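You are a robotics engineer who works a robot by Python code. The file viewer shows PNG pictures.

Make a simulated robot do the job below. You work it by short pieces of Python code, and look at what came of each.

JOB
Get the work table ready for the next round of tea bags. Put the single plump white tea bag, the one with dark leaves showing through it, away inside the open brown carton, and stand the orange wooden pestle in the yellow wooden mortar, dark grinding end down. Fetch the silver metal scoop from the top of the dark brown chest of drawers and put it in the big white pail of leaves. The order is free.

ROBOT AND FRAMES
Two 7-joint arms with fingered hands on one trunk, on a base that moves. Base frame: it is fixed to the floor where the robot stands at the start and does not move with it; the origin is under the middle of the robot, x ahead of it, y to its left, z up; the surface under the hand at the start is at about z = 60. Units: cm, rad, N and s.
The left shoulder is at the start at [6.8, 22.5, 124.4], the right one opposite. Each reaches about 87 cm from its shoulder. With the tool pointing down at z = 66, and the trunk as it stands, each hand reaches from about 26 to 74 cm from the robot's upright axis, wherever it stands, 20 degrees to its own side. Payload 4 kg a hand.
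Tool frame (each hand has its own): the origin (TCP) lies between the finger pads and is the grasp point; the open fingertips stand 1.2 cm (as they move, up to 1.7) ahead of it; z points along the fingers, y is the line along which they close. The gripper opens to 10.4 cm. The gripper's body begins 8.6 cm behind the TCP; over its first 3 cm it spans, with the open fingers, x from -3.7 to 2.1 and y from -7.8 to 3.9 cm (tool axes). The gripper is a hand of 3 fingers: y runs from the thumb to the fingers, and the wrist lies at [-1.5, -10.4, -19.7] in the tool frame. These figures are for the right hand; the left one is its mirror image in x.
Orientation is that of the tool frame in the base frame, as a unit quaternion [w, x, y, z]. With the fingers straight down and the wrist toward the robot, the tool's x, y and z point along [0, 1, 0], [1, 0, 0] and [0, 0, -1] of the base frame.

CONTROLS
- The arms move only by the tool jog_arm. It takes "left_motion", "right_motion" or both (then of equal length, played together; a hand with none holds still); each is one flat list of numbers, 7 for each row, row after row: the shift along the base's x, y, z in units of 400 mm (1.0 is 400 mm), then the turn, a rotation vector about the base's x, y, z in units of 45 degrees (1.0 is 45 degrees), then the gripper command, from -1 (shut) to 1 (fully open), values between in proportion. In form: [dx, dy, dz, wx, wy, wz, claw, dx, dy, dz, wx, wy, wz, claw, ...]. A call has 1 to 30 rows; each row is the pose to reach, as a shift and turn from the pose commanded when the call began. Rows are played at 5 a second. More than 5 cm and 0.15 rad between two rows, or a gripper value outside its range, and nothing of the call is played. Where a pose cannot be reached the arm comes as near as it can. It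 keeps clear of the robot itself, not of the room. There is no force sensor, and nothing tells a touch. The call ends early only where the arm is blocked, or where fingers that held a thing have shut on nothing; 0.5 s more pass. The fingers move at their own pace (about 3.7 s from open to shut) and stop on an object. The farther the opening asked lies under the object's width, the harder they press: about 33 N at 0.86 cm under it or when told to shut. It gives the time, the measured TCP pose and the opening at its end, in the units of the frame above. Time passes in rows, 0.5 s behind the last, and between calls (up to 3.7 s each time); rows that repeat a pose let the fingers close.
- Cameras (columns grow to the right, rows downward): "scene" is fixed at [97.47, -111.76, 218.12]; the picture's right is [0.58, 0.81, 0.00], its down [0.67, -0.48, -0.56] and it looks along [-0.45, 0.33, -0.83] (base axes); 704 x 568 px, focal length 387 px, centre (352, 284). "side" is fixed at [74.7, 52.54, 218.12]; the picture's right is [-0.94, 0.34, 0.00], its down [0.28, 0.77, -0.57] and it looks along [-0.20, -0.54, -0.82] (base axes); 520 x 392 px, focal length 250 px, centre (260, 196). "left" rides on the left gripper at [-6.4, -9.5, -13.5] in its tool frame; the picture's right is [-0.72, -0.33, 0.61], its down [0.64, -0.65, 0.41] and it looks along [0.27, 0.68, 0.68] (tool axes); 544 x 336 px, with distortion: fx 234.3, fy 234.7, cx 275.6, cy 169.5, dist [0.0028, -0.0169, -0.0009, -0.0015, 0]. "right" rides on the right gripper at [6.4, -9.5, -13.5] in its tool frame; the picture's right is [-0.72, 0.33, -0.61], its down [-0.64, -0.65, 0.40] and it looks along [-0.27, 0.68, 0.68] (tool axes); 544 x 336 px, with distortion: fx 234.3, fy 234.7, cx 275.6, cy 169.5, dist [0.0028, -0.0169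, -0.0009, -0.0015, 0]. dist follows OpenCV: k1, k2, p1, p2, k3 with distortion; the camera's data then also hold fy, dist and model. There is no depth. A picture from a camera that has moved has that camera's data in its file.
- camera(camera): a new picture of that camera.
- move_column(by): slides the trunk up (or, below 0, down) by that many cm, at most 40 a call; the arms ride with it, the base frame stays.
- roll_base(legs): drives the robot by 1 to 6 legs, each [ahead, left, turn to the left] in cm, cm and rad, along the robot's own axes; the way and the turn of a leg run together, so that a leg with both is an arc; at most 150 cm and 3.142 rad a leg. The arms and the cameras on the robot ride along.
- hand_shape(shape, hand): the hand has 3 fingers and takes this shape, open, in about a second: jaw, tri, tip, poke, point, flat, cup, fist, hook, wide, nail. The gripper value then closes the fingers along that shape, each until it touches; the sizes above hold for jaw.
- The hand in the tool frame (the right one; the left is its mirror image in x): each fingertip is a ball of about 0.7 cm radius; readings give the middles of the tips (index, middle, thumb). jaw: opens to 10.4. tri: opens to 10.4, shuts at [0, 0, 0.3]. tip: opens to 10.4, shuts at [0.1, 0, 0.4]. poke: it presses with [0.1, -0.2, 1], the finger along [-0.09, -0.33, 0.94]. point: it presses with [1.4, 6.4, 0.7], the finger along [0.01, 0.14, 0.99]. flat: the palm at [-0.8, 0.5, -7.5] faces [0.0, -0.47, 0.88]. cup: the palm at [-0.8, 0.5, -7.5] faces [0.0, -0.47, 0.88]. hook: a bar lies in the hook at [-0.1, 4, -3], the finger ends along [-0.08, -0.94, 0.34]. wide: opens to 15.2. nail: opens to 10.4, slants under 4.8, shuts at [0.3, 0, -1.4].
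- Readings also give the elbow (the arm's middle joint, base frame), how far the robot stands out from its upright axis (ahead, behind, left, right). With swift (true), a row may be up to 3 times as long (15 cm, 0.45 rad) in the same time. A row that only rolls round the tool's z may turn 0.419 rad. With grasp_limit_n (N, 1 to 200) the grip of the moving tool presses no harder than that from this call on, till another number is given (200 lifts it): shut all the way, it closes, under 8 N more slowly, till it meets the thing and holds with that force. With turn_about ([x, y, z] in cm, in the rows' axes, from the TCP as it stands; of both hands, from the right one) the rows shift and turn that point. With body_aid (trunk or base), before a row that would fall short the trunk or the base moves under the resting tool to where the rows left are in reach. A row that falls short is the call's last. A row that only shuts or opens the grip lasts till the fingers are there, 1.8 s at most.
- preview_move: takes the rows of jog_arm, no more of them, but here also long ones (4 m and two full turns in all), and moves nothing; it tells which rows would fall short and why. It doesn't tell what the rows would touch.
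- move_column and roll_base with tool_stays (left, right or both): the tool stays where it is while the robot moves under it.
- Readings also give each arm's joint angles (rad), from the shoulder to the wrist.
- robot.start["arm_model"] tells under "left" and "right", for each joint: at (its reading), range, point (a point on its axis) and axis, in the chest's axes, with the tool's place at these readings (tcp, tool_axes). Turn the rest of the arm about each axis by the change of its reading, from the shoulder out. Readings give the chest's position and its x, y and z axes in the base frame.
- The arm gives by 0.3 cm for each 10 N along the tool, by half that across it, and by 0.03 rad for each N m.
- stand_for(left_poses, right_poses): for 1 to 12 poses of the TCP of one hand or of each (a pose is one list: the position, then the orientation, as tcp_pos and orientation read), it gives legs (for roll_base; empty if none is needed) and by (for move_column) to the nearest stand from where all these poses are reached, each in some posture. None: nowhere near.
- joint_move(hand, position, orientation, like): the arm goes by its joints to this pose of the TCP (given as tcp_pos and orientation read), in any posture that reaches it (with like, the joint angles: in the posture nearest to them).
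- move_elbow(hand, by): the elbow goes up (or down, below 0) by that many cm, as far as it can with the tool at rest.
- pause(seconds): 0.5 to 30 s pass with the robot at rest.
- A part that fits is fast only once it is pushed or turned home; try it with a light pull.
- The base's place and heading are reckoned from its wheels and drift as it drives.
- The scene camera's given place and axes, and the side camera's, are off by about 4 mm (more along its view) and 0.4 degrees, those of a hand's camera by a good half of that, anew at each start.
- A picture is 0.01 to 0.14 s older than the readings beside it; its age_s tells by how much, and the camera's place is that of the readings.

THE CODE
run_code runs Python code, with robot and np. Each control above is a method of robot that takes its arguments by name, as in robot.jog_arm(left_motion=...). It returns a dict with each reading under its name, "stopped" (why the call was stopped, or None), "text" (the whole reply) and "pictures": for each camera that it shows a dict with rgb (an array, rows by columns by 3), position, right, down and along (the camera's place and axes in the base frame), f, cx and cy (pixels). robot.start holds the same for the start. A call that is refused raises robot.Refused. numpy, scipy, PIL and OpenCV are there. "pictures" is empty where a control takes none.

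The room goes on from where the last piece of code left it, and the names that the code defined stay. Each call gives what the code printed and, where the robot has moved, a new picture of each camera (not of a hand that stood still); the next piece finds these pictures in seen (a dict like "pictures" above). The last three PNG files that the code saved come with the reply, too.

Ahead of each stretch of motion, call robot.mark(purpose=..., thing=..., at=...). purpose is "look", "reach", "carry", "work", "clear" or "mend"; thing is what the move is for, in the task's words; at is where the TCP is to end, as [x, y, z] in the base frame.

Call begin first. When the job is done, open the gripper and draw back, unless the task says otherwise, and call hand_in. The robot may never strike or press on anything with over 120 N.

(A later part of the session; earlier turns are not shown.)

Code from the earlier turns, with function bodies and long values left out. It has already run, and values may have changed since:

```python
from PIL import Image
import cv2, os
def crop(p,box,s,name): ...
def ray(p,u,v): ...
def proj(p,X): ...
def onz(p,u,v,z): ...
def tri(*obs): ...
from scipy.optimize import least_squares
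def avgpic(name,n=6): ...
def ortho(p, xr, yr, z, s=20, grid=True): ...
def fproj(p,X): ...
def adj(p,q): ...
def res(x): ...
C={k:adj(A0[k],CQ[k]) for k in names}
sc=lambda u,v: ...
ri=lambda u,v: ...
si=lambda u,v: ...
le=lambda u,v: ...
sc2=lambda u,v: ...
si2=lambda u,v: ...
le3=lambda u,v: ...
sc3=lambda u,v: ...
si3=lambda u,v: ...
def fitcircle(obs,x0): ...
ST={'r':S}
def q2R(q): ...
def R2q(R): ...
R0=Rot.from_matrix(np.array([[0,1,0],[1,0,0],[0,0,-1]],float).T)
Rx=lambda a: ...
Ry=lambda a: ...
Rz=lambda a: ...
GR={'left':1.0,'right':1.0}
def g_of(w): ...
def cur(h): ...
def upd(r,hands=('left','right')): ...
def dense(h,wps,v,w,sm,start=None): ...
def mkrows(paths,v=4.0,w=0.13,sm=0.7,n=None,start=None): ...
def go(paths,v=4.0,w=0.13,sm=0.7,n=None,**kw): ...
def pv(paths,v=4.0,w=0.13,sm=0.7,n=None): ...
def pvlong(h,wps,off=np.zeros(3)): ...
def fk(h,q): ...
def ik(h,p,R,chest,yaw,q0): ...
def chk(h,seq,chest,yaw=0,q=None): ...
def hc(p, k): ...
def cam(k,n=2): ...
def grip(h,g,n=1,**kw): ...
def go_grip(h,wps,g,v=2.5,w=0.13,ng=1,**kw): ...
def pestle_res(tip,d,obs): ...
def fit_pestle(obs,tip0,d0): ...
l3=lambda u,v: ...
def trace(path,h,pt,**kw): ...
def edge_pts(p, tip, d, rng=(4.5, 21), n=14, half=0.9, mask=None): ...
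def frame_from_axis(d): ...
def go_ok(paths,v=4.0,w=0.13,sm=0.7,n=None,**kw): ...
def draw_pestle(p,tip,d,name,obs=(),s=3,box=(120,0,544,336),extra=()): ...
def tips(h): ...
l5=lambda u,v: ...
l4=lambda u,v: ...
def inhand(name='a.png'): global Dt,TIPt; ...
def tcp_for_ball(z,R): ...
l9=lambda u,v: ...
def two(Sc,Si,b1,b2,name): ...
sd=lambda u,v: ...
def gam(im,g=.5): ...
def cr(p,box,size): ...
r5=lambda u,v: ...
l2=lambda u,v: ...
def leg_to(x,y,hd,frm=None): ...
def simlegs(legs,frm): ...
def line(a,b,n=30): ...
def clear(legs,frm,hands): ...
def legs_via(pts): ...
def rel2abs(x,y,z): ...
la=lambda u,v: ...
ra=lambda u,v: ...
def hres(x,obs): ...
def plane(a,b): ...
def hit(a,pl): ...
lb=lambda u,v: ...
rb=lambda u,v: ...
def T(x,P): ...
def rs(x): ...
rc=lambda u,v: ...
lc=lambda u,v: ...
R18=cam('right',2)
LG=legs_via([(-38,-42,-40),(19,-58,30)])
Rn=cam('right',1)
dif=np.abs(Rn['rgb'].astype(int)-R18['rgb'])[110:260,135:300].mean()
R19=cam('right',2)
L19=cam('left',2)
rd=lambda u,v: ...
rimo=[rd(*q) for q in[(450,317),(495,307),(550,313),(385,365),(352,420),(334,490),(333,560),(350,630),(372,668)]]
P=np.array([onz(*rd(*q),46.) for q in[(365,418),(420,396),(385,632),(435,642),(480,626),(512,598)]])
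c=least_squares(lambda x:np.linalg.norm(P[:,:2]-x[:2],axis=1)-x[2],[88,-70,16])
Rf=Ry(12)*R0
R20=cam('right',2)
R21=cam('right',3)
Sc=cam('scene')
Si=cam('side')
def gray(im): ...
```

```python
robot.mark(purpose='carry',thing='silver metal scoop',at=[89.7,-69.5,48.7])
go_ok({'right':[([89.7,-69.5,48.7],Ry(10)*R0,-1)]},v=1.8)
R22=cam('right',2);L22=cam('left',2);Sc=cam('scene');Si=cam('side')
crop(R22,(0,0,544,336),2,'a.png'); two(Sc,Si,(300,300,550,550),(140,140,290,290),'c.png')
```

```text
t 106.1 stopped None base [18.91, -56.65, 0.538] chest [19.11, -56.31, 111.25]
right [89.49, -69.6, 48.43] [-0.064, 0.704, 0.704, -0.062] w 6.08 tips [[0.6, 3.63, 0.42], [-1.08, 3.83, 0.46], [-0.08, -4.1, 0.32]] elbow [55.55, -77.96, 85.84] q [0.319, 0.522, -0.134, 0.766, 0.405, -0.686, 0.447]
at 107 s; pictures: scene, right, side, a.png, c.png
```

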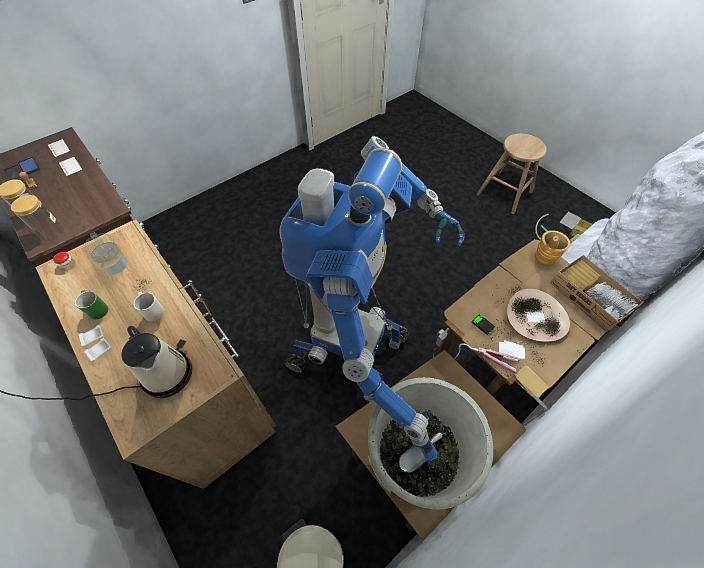

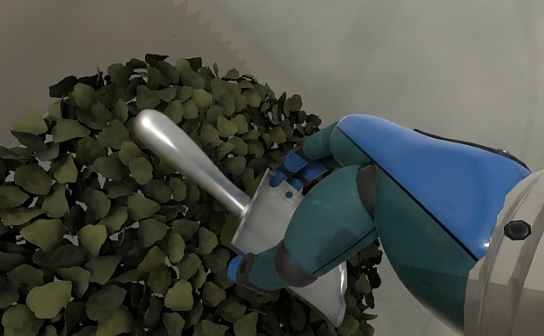

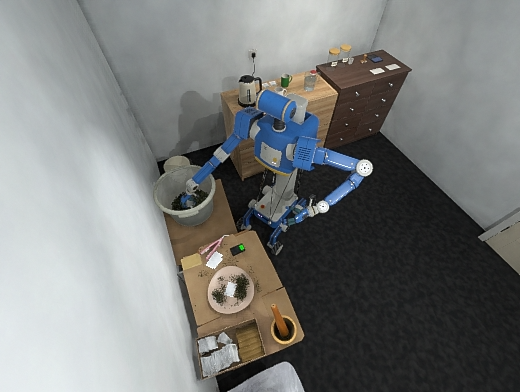

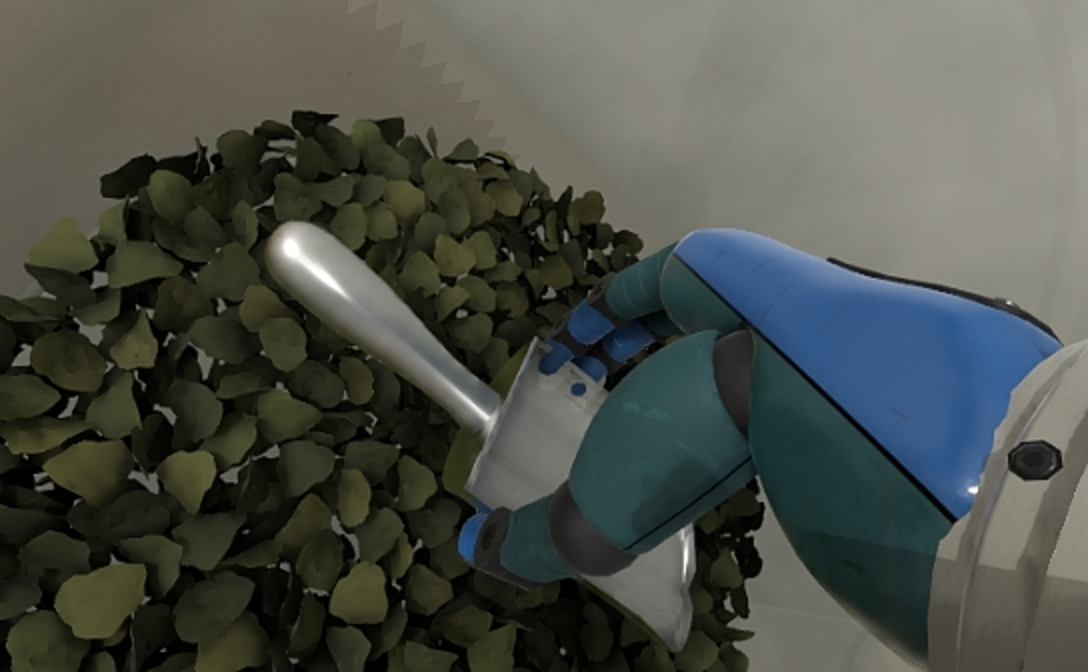

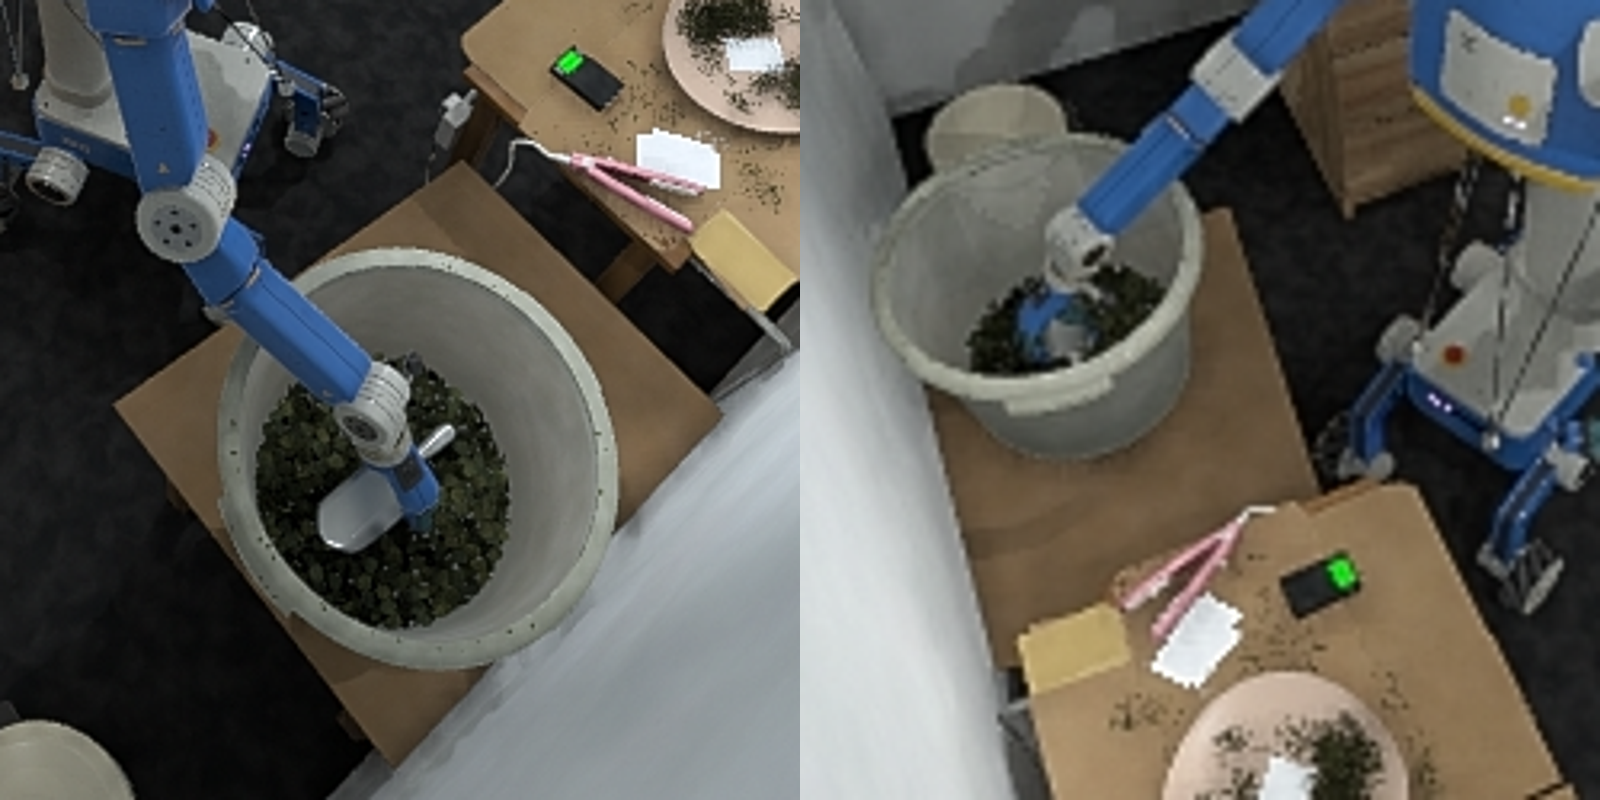

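```python
robot.mark(purpose='clear',thing='silver metal scoop',at=[79,-62,86])
p,R=cur('right'); GR['right']=1.0
rows=[0,0,0,0,0,0,1.0]+mkrows({'right':[([89.5,-69.5,72],R,1.0),([79,-62,86],Ry(4)*R0,1.0)]},v=3.5)['right_motion']
t=robot.preview_move(right_motion=rows)['text']; assert t.startswith('every row'),t
upd(robot.jog_arm(right_motion=rows,grasp_limit_n=200))
Sc=cam('scene');Si=cam('side');L23=cam('left')
a=np.hstack([np.array(Image.fromarray(p['rgb']).crop((330,200,660,540)).resize((990,1020),Image.BICUBIC)) for p in (C['scene'],Sc)]); Image.fromarray(a).save('a.png')
a=np.hstack([np.array(Image.fromarray(p['rgb']).crop((170,215,320,390)).resize((900,1050),Image.BICUBIC)) for p in (C['side'],Si)]); Image.fromarray(a).save('b.png')
a=np.hstack([np.array(Image.fromarray(p['rgb']).crop((0,110,260,420)).resize((780,930),Image.BICUBIC)) for p in (C['scene'],Sc)]); Image.fromarray(a).save('c.png')
```

```text
t 111.5 stopped None base [18.91, -56.65, 0.538] chest [19.07, -56.31, 111.22]
left [35.15, -13.52, 89.52] [0.55, 0.3, 0.747, -0.222] w 7.76 tips [[-0.61, 4.62, 0.36], [1.12, 4.51, 0.43], [0.02, -4.7, 0.33]] elbow [-14.14, -16.62, 106.9] q [-0.939, 1.222, 0.283, 2.272, -0.136, 0.332, 2.498]
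right [78.9, -61.85, 86.15] [-0.022, 0.706, 0.707, -0.023] w 9.85 tips [[0.58, 5.77, 0.27], [-1.07, 5.88, 0.38], [-0.05, -6.03, 0.14]] elbow [55.82, -87.36, 90.41] q [0.195, 0.81, 0.007, 2.201, 0.485, -1.84, 0.897]
at 111 s; pictures: scene, right, side, a.png, b.png, c.png
```

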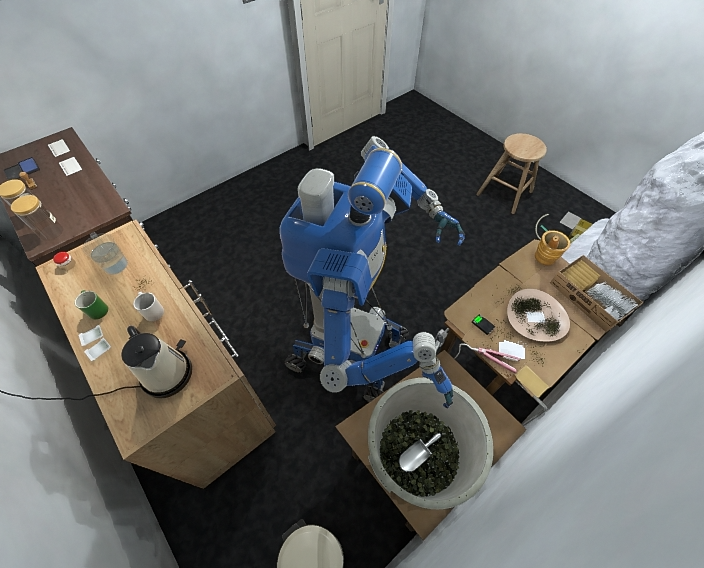

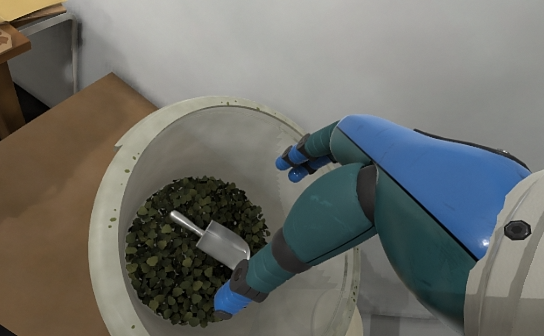

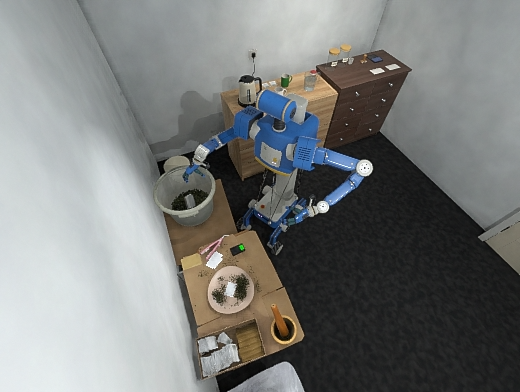

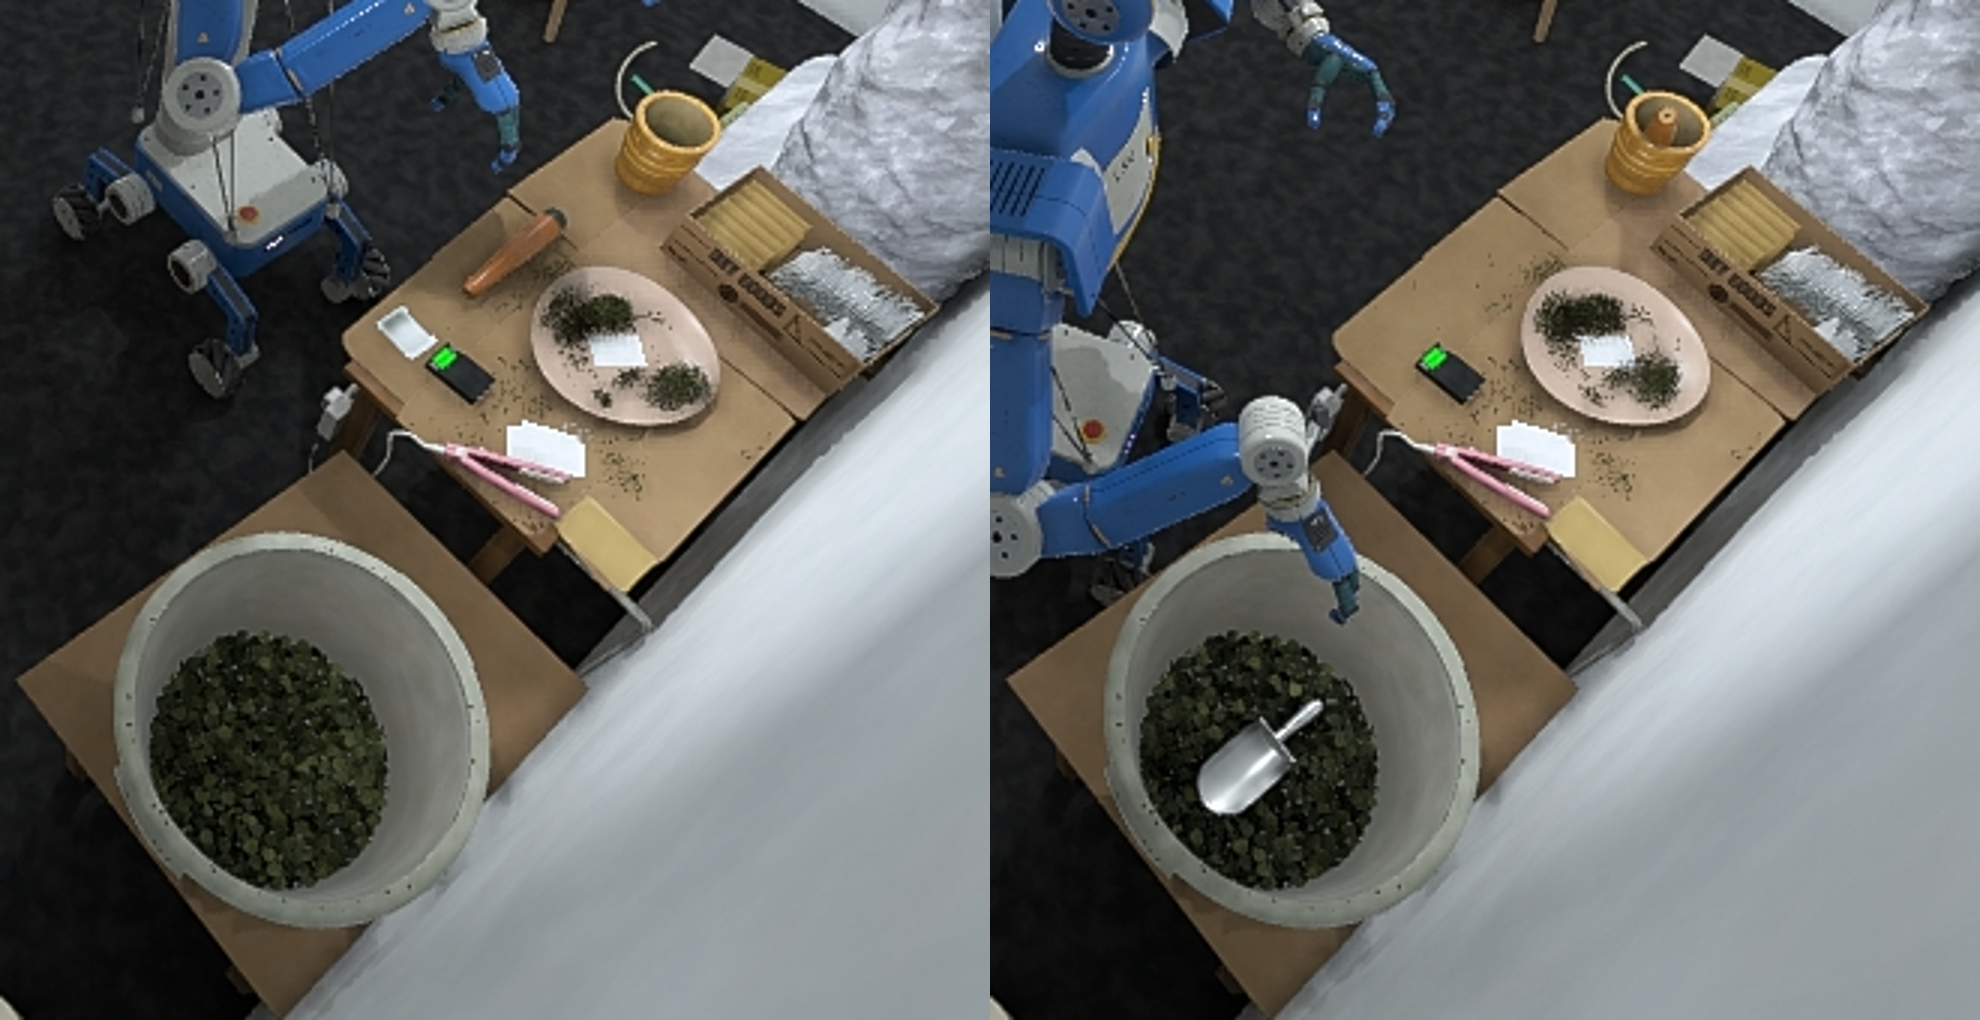

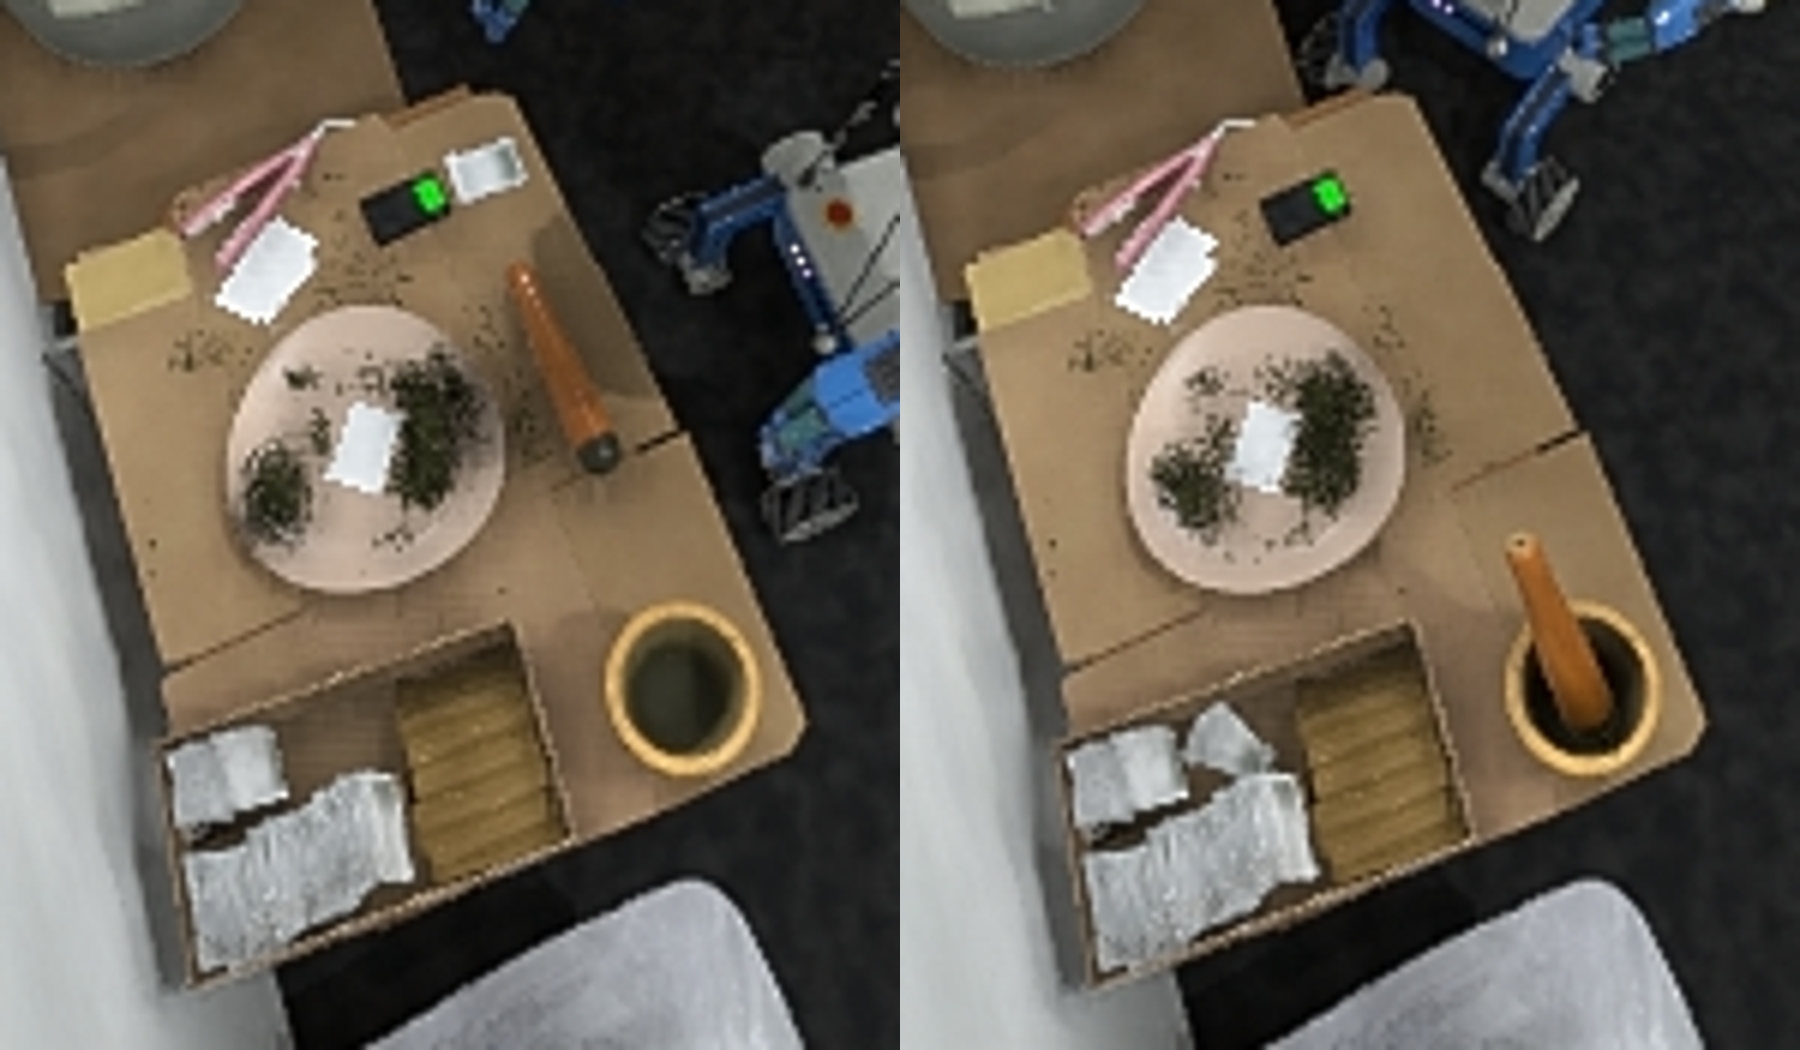

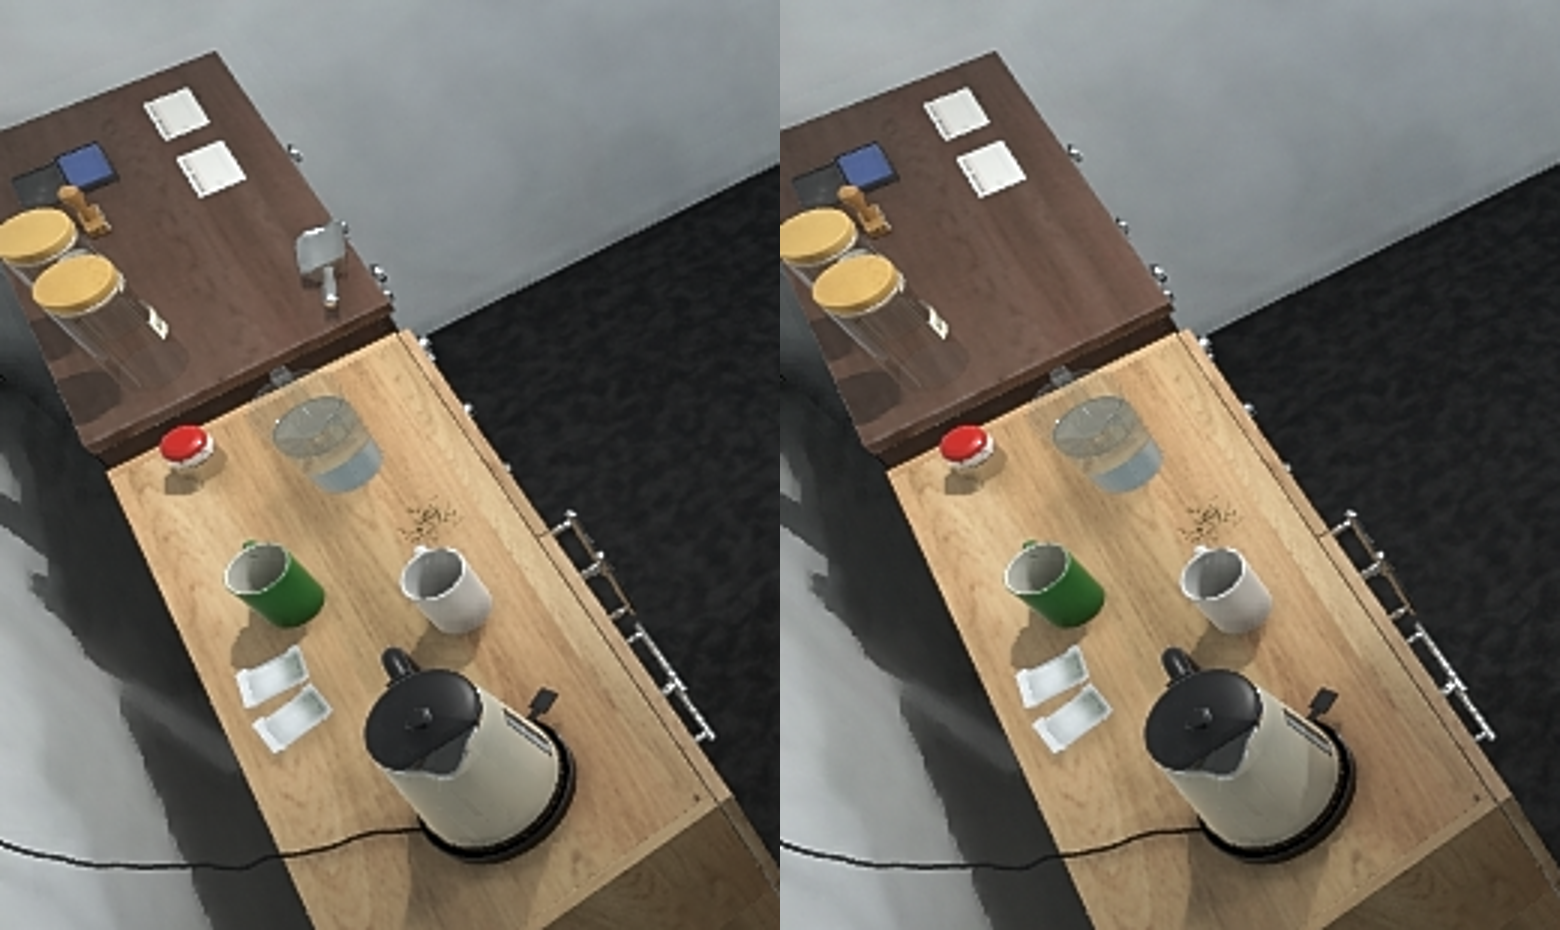

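Request:
hand_in()

```text
Handed in.
```

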